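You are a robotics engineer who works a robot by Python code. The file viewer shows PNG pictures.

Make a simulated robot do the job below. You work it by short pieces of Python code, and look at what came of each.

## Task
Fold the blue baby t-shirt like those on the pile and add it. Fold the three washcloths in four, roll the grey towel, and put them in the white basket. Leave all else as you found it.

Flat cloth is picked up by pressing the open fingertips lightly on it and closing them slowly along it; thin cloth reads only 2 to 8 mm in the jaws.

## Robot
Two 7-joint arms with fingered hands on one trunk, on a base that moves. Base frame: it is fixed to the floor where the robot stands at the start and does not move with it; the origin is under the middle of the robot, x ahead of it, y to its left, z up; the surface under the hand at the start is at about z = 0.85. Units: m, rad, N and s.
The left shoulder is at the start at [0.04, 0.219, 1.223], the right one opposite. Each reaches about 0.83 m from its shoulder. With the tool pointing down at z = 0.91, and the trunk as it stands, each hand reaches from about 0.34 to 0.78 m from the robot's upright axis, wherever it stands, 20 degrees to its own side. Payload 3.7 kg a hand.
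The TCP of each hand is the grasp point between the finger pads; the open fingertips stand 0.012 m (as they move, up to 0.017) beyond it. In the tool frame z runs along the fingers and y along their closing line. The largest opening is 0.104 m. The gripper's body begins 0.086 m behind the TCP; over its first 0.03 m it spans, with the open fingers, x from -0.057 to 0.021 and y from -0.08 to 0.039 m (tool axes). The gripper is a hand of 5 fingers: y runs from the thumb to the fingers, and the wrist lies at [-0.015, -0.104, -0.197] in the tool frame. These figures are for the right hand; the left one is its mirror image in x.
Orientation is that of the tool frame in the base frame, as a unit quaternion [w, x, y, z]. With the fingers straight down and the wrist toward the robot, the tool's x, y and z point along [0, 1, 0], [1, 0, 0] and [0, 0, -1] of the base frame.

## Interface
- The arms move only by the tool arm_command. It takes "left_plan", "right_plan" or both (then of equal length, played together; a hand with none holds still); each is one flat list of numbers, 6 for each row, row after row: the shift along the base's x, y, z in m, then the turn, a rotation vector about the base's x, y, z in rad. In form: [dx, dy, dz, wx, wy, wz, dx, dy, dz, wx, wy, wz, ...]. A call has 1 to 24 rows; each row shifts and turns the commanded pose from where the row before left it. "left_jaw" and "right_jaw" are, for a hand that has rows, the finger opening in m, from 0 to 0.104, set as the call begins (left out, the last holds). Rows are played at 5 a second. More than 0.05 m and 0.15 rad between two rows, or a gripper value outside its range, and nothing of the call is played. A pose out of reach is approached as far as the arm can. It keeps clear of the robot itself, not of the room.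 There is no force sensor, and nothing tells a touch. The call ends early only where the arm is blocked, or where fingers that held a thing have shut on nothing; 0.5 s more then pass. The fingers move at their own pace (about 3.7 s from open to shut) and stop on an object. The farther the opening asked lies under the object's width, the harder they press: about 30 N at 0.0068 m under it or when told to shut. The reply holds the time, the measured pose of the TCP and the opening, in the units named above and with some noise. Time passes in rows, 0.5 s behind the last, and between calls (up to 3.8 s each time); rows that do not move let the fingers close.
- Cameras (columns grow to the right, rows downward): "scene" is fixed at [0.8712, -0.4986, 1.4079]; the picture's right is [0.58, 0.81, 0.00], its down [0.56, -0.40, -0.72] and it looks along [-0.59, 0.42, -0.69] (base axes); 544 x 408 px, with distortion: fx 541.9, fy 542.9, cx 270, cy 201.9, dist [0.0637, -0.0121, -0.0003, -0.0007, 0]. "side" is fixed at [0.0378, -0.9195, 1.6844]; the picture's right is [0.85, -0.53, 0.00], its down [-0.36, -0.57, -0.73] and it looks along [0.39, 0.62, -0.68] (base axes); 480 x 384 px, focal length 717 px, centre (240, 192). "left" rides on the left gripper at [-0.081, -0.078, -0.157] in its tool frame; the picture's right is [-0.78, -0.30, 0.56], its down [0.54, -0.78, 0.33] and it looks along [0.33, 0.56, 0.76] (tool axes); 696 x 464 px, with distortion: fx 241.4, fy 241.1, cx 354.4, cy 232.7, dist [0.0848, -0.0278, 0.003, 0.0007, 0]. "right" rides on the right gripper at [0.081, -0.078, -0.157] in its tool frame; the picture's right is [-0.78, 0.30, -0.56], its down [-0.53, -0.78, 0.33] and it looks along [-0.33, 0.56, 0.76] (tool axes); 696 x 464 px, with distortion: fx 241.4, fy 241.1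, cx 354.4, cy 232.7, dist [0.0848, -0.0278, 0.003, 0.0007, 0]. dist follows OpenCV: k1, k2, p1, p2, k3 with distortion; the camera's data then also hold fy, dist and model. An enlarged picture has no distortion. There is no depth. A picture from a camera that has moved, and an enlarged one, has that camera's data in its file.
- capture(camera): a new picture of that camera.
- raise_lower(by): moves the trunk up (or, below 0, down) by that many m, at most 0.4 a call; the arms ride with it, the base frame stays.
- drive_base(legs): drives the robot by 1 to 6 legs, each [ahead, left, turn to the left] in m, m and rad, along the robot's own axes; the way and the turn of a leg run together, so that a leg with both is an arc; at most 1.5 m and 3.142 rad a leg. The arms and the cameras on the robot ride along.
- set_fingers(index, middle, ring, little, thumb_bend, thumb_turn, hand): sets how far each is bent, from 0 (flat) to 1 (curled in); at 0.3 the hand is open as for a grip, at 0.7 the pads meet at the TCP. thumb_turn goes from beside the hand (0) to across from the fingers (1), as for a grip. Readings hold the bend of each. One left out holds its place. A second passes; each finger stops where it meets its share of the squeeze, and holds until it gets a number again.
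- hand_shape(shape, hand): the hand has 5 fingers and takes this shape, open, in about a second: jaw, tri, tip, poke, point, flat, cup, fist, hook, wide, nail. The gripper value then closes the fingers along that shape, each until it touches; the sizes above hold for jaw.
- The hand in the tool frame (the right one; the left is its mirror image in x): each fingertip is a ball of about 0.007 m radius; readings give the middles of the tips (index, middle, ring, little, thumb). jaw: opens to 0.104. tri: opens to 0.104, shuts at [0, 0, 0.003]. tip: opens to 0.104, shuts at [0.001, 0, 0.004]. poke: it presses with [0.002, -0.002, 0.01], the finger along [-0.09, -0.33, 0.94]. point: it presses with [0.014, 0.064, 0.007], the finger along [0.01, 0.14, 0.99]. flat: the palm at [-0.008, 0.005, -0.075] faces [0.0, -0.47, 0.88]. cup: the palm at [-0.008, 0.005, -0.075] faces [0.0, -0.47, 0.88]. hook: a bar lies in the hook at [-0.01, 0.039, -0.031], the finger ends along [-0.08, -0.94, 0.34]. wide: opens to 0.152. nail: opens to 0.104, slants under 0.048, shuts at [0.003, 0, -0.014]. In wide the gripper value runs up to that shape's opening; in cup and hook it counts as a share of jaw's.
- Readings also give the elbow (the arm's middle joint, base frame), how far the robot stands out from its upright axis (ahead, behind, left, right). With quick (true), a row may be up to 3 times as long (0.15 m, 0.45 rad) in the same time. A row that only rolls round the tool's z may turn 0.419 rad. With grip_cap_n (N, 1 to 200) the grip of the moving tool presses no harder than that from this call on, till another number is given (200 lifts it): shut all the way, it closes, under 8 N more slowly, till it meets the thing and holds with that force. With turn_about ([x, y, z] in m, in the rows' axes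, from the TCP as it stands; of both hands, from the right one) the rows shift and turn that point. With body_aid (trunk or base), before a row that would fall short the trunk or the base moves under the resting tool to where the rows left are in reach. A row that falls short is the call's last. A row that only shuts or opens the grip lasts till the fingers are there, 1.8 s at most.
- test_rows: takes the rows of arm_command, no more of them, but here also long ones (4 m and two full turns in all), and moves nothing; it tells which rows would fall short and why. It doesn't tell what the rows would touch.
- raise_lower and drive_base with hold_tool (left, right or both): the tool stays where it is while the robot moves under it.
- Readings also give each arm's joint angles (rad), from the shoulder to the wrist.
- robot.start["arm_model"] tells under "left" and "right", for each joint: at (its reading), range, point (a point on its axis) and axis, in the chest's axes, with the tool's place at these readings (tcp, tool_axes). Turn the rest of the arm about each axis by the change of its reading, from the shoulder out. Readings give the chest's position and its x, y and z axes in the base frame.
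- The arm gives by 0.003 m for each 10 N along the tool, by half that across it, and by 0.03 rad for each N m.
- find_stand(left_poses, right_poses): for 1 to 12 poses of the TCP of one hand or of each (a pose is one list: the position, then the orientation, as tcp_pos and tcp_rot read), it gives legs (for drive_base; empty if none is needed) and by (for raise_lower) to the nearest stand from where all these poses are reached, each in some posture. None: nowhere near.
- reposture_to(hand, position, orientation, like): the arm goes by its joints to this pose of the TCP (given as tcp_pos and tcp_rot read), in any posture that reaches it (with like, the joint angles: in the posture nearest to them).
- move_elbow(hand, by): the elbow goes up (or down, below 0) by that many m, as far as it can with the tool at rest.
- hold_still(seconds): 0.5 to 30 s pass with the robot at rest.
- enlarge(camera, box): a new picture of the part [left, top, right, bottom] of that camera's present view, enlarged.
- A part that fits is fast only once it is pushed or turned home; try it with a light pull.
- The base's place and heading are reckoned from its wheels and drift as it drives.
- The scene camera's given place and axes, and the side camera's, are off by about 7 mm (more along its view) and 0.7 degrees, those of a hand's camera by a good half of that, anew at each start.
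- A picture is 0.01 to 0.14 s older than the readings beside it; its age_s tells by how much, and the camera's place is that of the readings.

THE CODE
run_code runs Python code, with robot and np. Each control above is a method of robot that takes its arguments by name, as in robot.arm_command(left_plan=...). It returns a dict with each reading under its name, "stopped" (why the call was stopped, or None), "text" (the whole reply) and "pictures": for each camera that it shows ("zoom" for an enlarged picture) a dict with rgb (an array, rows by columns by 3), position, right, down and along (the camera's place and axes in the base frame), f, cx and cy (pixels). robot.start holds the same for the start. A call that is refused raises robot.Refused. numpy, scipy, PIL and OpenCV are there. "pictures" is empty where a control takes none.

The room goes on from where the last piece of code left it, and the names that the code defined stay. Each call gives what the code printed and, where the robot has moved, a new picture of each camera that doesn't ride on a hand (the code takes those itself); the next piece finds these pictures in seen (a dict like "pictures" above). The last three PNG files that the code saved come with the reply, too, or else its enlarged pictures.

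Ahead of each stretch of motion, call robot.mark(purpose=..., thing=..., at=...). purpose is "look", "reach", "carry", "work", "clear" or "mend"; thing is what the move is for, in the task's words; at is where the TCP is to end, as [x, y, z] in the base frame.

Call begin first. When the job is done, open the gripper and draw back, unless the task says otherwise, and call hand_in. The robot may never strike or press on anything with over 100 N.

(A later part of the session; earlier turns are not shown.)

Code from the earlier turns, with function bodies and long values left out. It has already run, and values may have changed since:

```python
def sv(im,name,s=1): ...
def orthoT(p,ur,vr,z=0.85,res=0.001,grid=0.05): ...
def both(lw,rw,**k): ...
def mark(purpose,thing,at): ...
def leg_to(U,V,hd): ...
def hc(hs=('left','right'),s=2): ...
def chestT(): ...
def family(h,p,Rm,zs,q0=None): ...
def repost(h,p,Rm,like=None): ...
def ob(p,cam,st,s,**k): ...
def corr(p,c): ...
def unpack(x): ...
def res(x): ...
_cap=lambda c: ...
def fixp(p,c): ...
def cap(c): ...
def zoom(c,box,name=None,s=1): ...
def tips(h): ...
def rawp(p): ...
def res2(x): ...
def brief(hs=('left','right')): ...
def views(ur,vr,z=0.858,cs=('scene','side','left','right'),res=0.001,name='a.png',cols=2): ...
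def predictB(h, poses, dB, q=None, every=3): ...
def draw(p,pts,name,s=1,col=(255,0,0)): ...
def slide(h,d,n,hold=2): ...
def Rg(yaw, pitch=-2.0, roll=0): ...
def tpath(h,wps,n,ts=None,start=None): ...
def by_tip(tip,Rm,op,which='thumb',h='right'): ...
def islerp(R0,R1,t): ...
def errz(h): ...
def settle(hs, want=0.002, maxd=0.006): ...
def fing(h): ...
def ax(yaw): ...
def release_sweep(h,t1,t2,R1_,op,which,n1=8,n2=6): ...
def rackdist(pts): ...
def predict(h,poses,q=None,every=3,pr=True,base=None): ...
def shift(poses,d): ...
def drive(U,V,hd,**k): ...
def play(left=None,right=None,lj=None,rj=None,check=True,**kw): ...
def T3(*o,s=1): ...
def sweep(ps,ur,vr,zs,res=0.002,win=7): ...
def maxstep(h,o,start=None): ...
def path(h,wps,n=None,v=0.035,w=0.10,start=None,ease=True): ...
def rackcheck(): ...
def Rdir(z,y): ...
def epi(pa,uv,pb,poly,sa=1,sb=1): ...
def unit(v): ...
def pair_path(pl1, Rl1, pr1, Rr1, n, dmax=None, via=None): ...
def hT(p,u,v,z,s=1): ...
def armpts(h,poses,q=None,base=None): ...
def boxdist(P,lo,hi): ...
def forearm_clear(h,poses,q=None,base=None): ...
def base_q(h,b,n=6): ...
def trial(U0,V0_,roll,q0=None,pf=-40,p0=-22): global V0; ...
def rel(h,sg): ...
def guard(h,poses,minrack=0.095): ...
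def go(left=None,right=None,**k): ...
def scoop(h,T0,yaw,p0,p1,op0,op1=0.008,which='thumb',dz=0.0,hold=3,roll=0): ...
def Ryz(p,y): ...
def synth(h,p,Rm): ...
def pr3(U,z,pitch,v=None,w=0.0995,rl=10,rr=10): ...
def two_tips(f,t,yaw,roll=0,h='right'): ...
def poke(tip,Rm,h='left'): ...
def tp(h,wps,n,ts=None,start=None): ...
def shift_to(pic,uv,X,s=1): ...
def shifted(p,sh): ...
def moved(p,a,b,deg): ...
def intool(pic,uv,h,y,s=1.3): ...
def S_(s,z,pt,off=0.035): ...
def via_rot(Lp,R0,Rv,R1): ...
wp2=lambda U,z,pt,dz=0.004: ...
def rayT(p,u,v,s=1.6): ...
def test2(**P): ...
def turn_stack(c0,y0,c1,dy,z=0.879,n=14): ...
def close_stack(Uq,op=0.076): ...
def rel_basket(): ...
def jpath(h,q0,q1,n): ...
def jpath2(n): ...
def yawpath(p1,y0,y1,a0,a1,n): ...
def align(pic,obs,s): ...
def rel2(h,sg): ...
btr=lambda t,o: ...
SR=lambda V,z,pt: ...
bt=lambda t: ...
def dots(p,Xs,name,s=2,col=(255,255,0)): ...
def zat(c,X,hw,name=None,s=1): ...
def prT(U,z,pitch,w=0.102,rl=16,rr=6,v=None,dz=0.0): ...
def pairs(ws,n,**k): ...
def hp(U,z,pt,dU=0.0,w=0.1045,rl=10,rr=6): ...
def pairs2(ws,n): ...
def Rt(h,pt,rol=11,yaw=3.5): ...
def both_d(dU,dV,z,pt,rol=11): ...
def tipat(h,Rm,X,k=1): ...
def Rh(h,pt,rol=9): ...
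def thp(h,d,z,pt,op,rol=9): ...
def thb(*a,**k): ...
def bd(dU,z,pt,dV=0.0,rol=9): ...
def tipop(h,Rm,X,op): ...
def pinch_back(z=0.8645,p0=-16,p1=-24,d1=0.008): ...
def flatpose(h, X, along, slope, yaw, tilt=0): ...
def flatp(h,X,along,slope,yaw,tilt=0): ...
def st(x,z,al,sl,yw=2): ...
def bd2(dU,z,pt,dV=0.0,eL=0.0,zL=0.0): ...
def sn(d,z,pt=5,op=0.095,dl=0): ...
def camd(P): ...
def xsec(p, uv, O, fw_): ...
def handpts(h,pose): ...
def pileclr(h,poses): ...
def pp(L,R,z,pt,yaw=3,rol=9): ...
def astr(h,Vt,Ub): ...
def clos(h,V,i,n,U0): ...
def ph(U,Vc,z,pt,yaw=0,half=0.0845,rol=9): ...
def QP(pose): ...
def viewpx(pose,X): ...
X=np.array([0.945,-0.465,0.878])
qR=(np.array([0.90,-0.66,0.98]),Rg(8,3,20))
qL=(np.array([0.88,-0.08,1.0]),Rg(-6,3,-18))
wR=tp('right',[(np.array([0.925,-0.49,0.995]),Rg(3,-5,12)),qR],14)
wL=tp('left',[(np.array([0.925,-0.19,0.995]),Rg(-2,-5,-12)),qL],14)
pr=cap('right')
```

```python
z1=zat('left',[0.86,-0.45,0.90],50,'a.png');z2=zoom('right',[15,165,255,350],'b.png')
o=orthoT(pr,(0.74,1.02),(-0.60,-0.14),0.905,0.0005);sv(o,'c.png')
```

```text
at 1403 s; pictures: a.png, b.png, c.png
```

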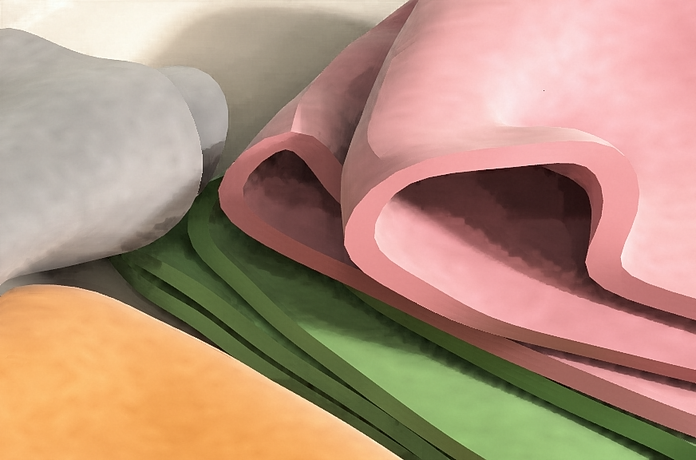

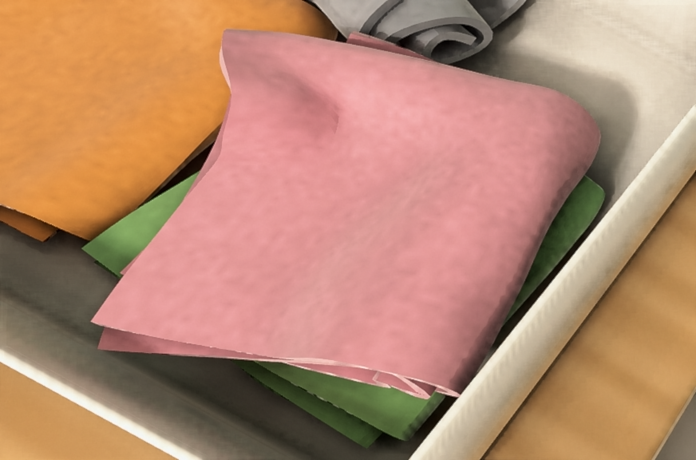

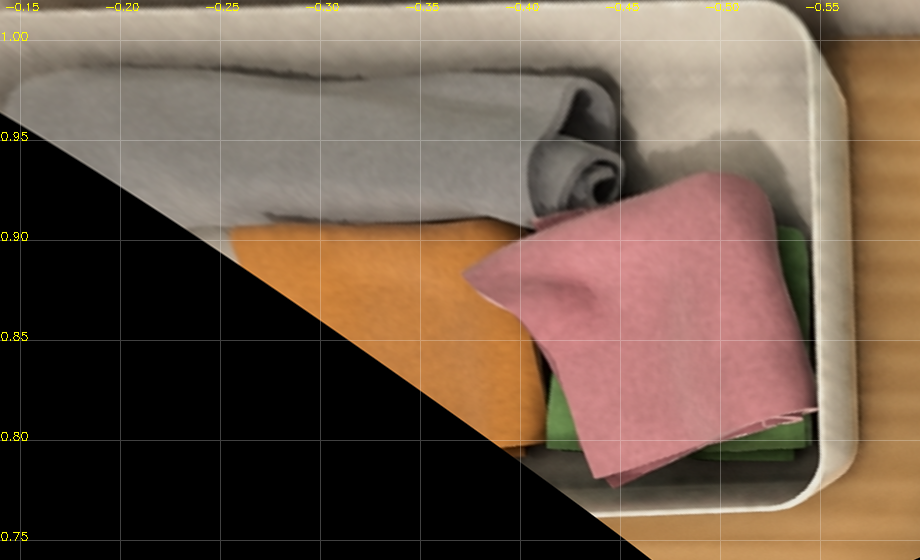

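```python
T3((z1,390,170),(z2,225,31));T3((z1,560,140),(z2,220,62));T3((z1,615,165),(z2,231,93));T3((z1,625,270),(z2,222,125));T3((z1,292,133),(z2,352,33))
z3=zoom('left',[560,60,696,260],'a.png')
z4=zat('right',[0.86,-0.44,0.92],35,'b.png')
```

```text
[ 0.878 -0.403  0.935] [0.0012, 0.0012]
[ 0.865 -0.42   0.942] [0.0, 0.0]
[ 0.858 -0.428  0.936] [0.0011, 0.0011]
[ 0.845 -0.424  0.923] [0.0046, 0.0046]
[ 0.904 -0.42   0.919] [0.0008, 0.0008]
at 1403 s; pictures: a.png, b.png
```

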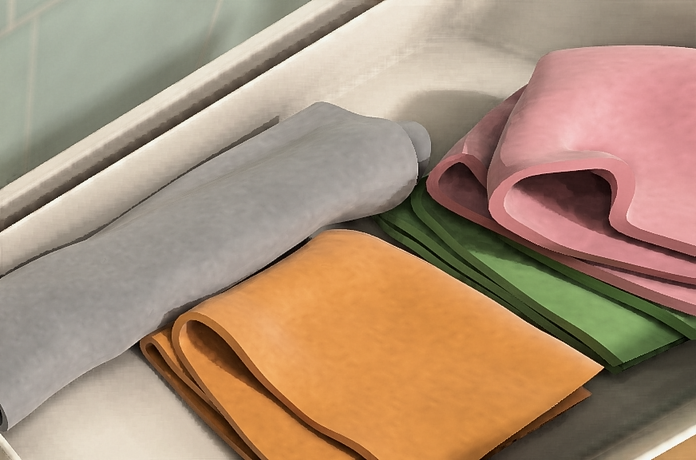

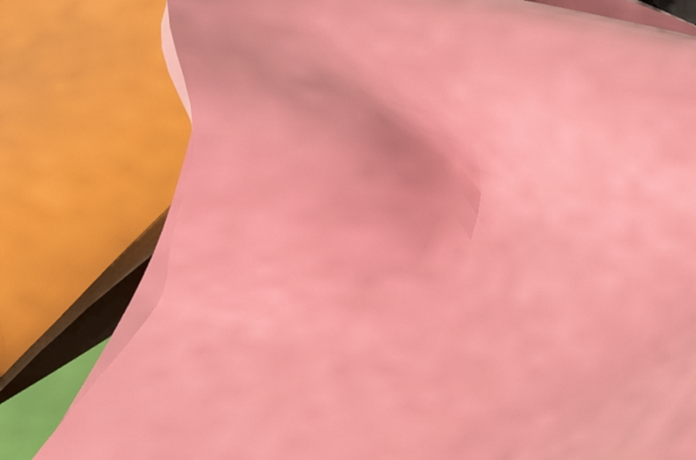

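```python
Rp=Rg(15,12,9)
tq=lambda U,V,z: tipop('right',Rp,[U,V,z],0.061)
A=tp('right',[(np.array([0.85,-0.56,0.995]),Rg(12,8,14)),tq(0.842,-0.448,0.962)],12)
B=[tq(0.843,-0.447,0.950),tq(0.846,-0.446,0.940),tq(0.853,-0.444,0.931),tq(0.862,-0.442,0.924),tq(0.871,-0.440,0.919),tq(0.878,-0.438,0.916),tq(0.880,-0.438,0.915)]
print(test2(right=A+B))
mark('work','pink washcloth',B[-1][0])
go(right=A+B)
brief(('right',))
z3=zoom('left',[560,60,696,260],'a.png');pr=cap('right');sv(pr['rgb'],'b.png')
```

```text
every row is in reach
right rack 0.861 pile 0.402 board 0.285 end elb [ 0.54 -0.64  1.16] q [ 1.34  0.33 -1.41  0.93  1.33 -1.05  0.4 ]
right cmd [0.8431, -0.4373, 0.9283] err [0.7 1.6 0.1] rot [-0.3  0.1 -0.1] open 0.0612 tipz [0.9175, 0.9151, 0.916, 0.9259, 0.9328] [0.46, 0.46, 0.46, 0.46, 0.46, 0.99]
at 1408 s; pictures: scene, side, a.png, b.png
```

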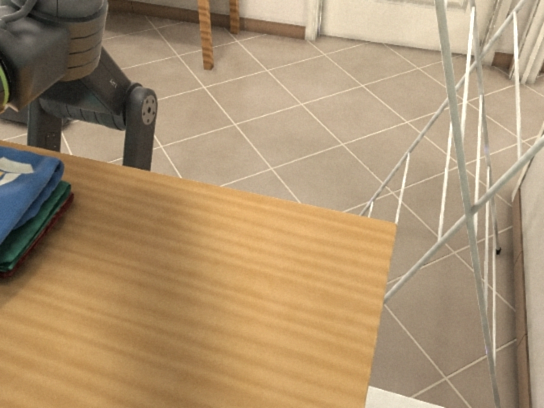

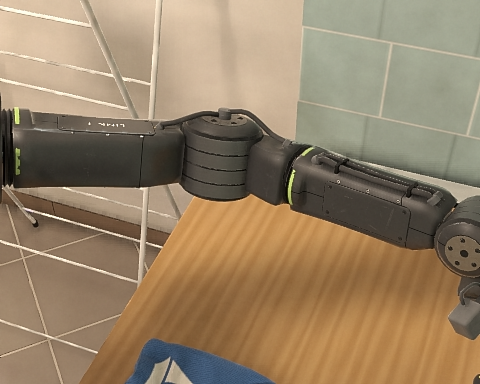

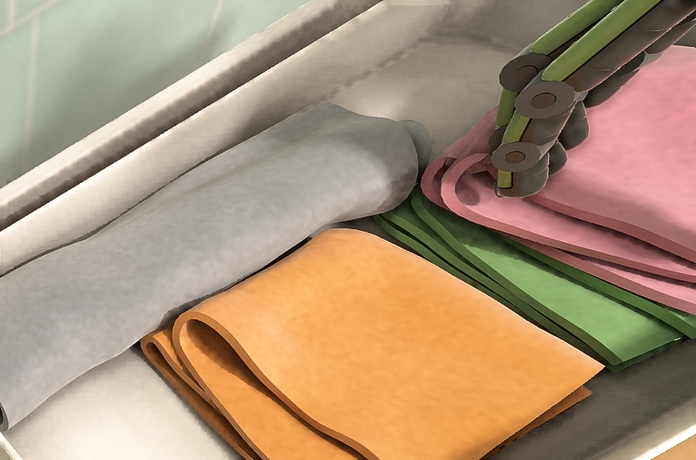

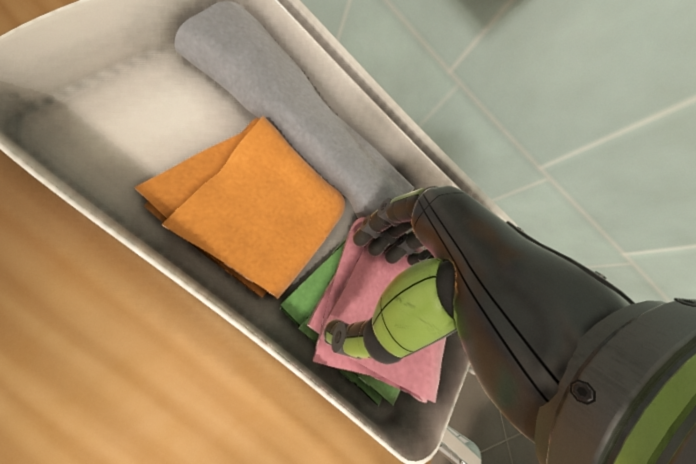

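```python
A=[tq(0.881,-0.438,0.920),tq(0.882,-0.438,0.930),tq(0.882,-0.438,0.945),tq(0.880,-0.439,0.965),tq(0.872,-0.441,0.985),tq(0.858,-0.445,1.0)]
mark('clear','pink washcloth',A[-1][0])
go(right=A)
z3=zoom('left',[560,60,696,260],'a.png');pr=cap('right');sv(pr['rgb'],'b.png')
o=orthoT(pr,(0.74,1.02),(-0.60,-0.14),0.895,0.0005);sv(o,'c.png')
```

```text
right rack 0.860 pile 0.405 board 0.290 end elb [ 0.54 -0.68  1.21] q [ 1.49  0.45 -1.43  1.15  1.39 -1.18  0.51]
at 1410 s; pictures: scene, side, a.png, b.png, c.png
```

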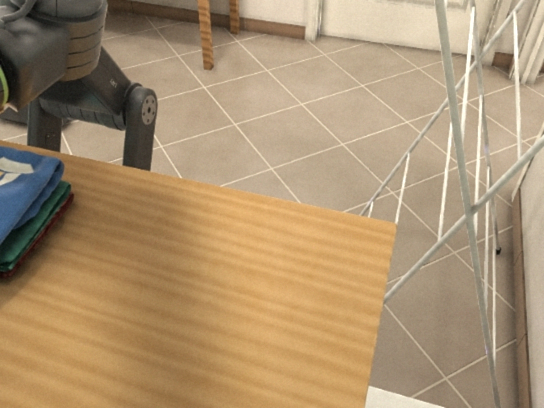

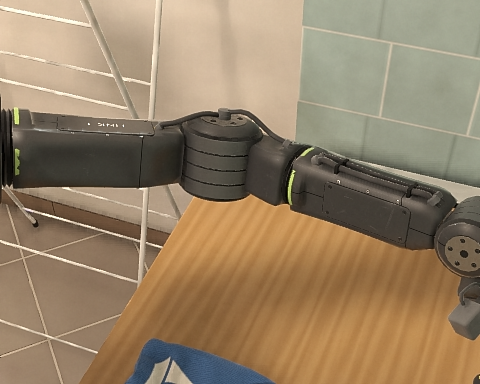

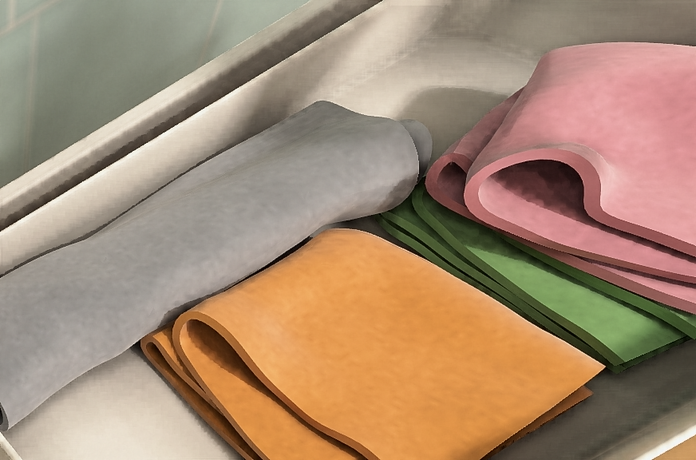

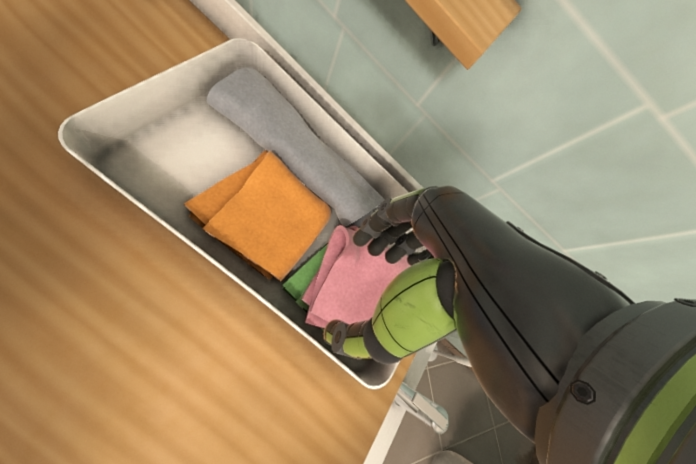

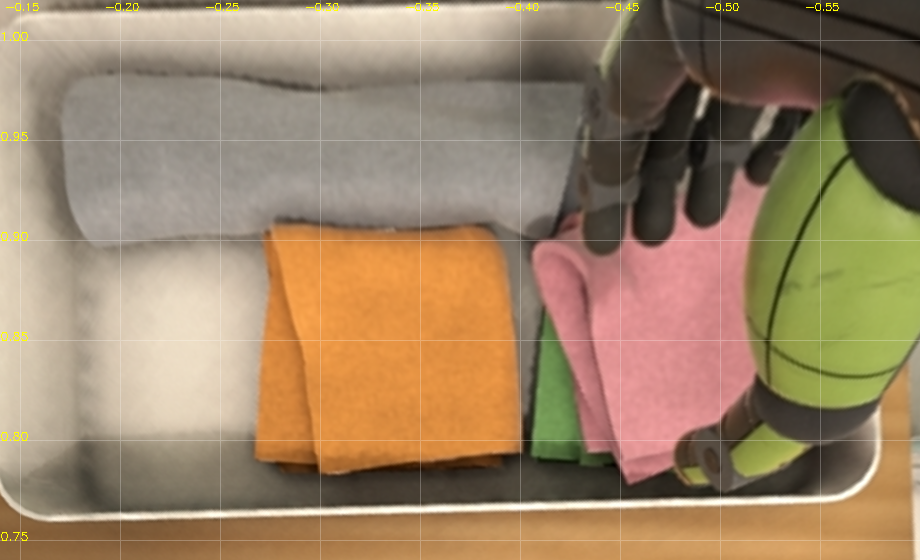

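```python
qL=(np.array([0.62,-0.08,1.08]),Rg(0,5,-8));qR=(np.array([0.68,-0.52,1.08]),Rg(0,0,8))
wL=tp('left',[(np.array([0.78,-0.08,1.06]),Rg(-3,4,-13)),qL],14);wR=tp('right',[(np.array([0.76,-0.47,1.05]),Rg(8,6,9)),qR],14)
print(len(wL),len(wR),test2(left=wL,right=wR))
mark('clear','white basket',qR[0])
go(left=wL,right=wR,lj=0.104,rj=0.104)
pl=cap('left');pr=cap('right');sv(pl['rgb'],'a.png');sv(pr['rgb'],'b.png')
o=orthoT(pl,(0.38,0.70),(-0.30,0.04),0.92,0.0005);sv(o,'c.png')
```

```text
14 14 every row is in reach
left rack 0.273 pile 0.259 board 0.314 end elb [0.35 0.18 1.21] q [ 1.33  1.28 -1.09  2.22  1.29 -1.38  0.98]
right rack 0.861 pile 0.450 board 0.360 end elb [ 0.43 -0.81  1.23] q [ 1.57  1.   -1.4   2.11  1.12 -1.32  1.19]
at 1413 s; pictures: scene, side, a.png, b.png, c.png
```

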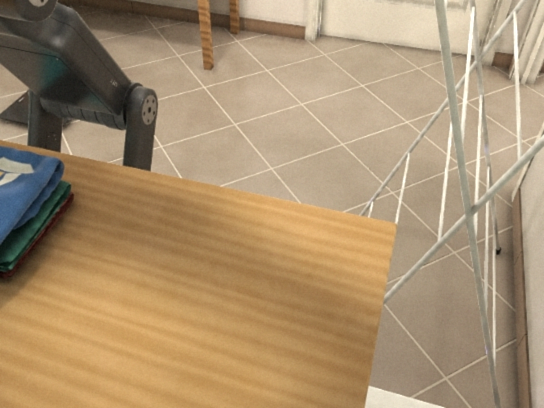

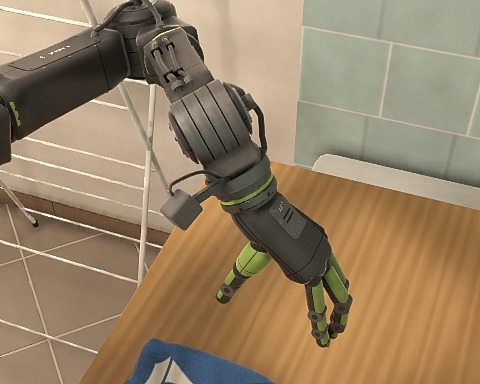

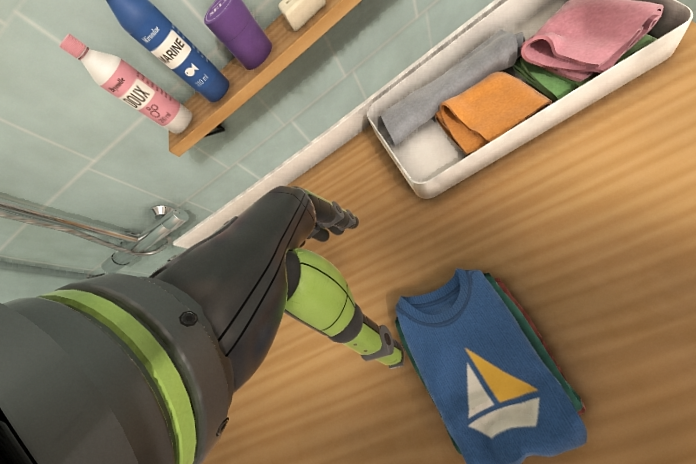

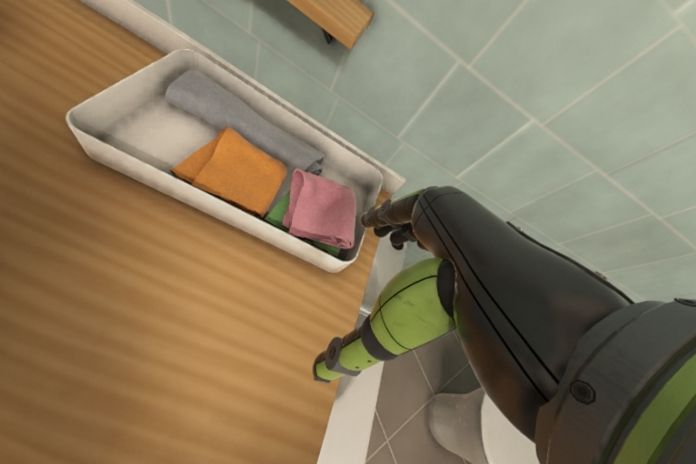

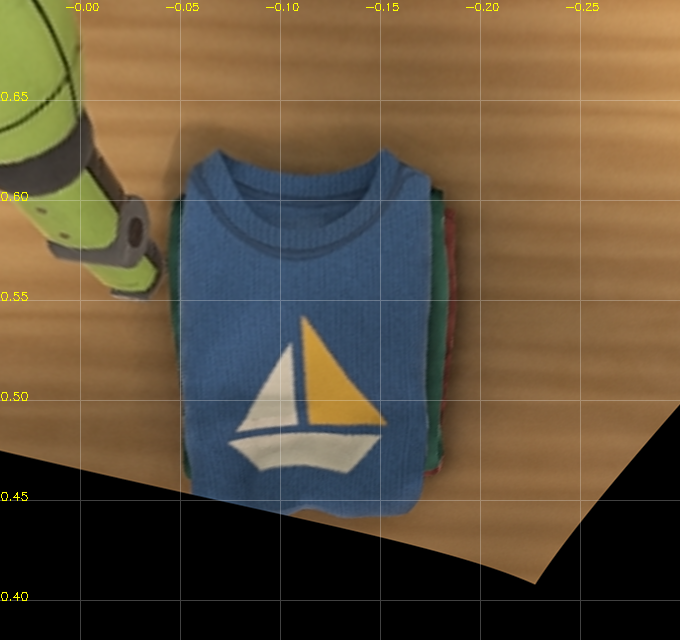

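```python
robot.hold_still(seconds=4)
z1=zoom('right',[140,50,390,280],'a.png');z2=zoom('left',[360,0,696,205],'b.png')
s0=robot.start['pictures']['scene']['rgb'];s1=cap('scene')['rgb']
d0=robot.start['pictures']['side']['rgb'];d1=cap('side')['rgb']
top=np.hstack([s0,s1]);bot=np.zeros((384,top.shape[1],3),top.dtype);bot[:,:480]=d0;bot[:,544:1024]=d1
sv(np.vstack([top,bot]),'c.png')
```

```text
at 1420 s; pictures: scene, side, a.png, b.png, c.png
```

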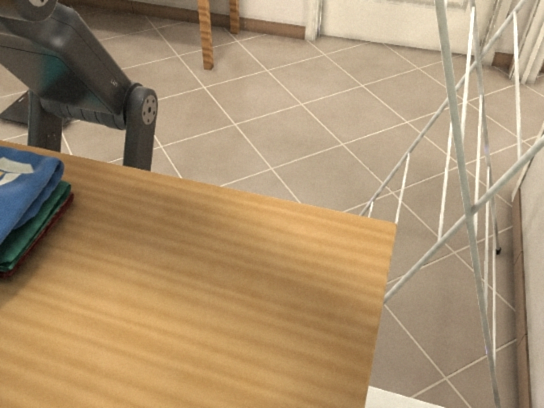

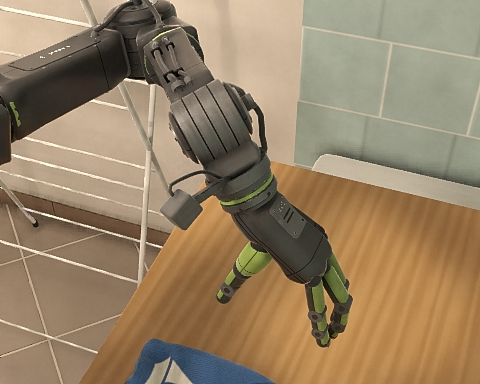

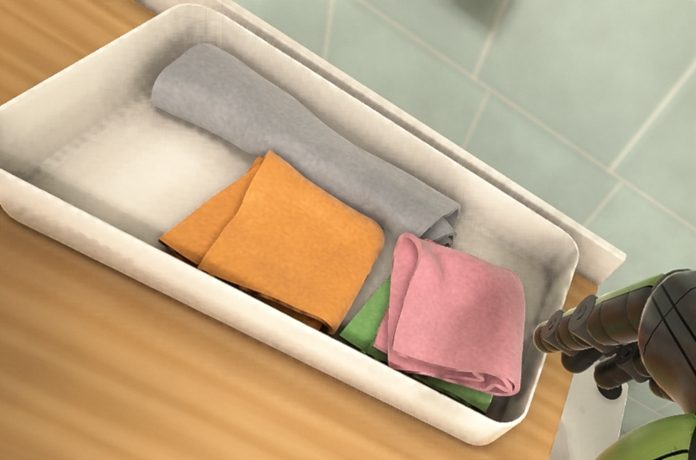

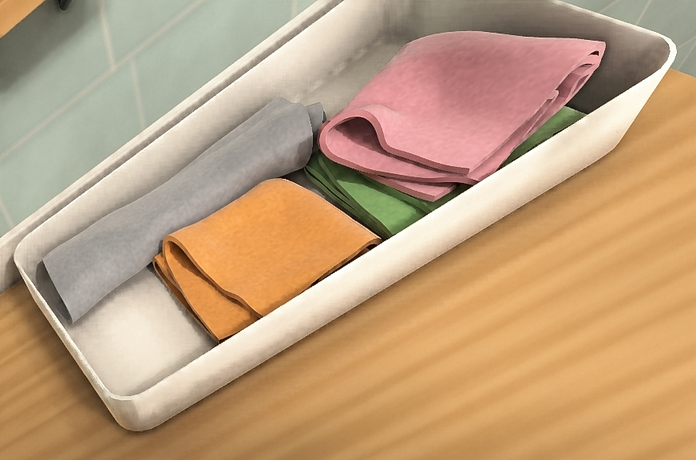

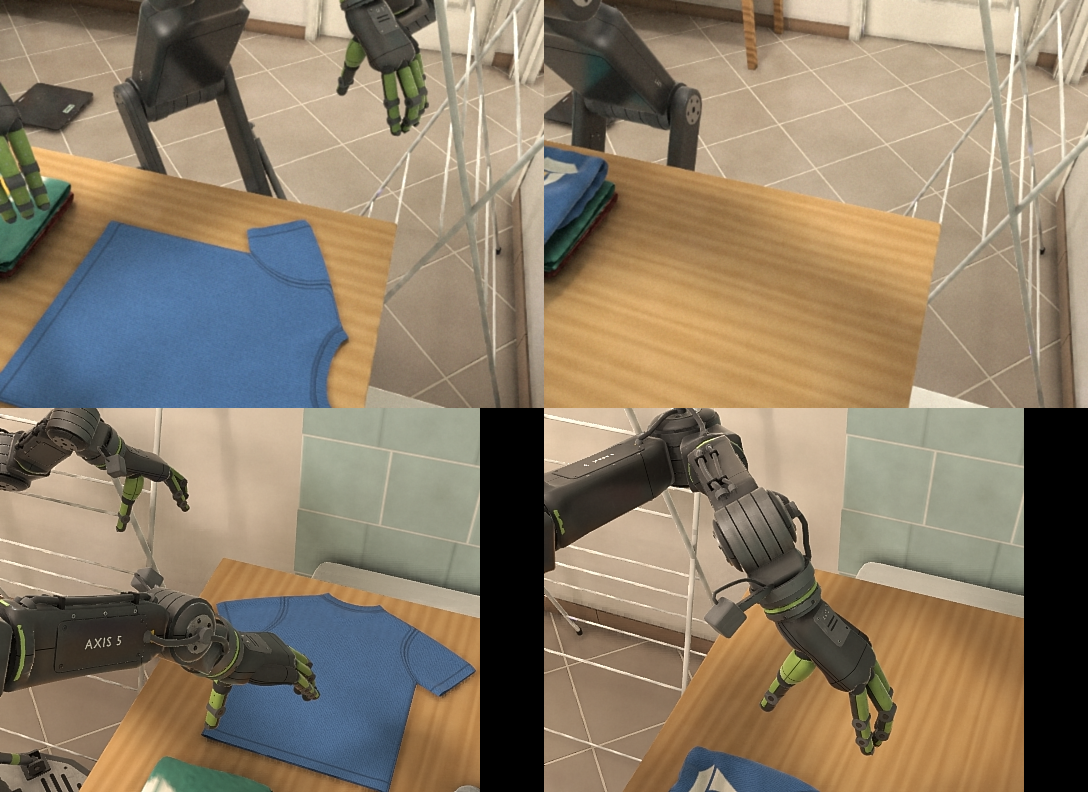

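Request:
hand_in()

```text
Handed in.
```

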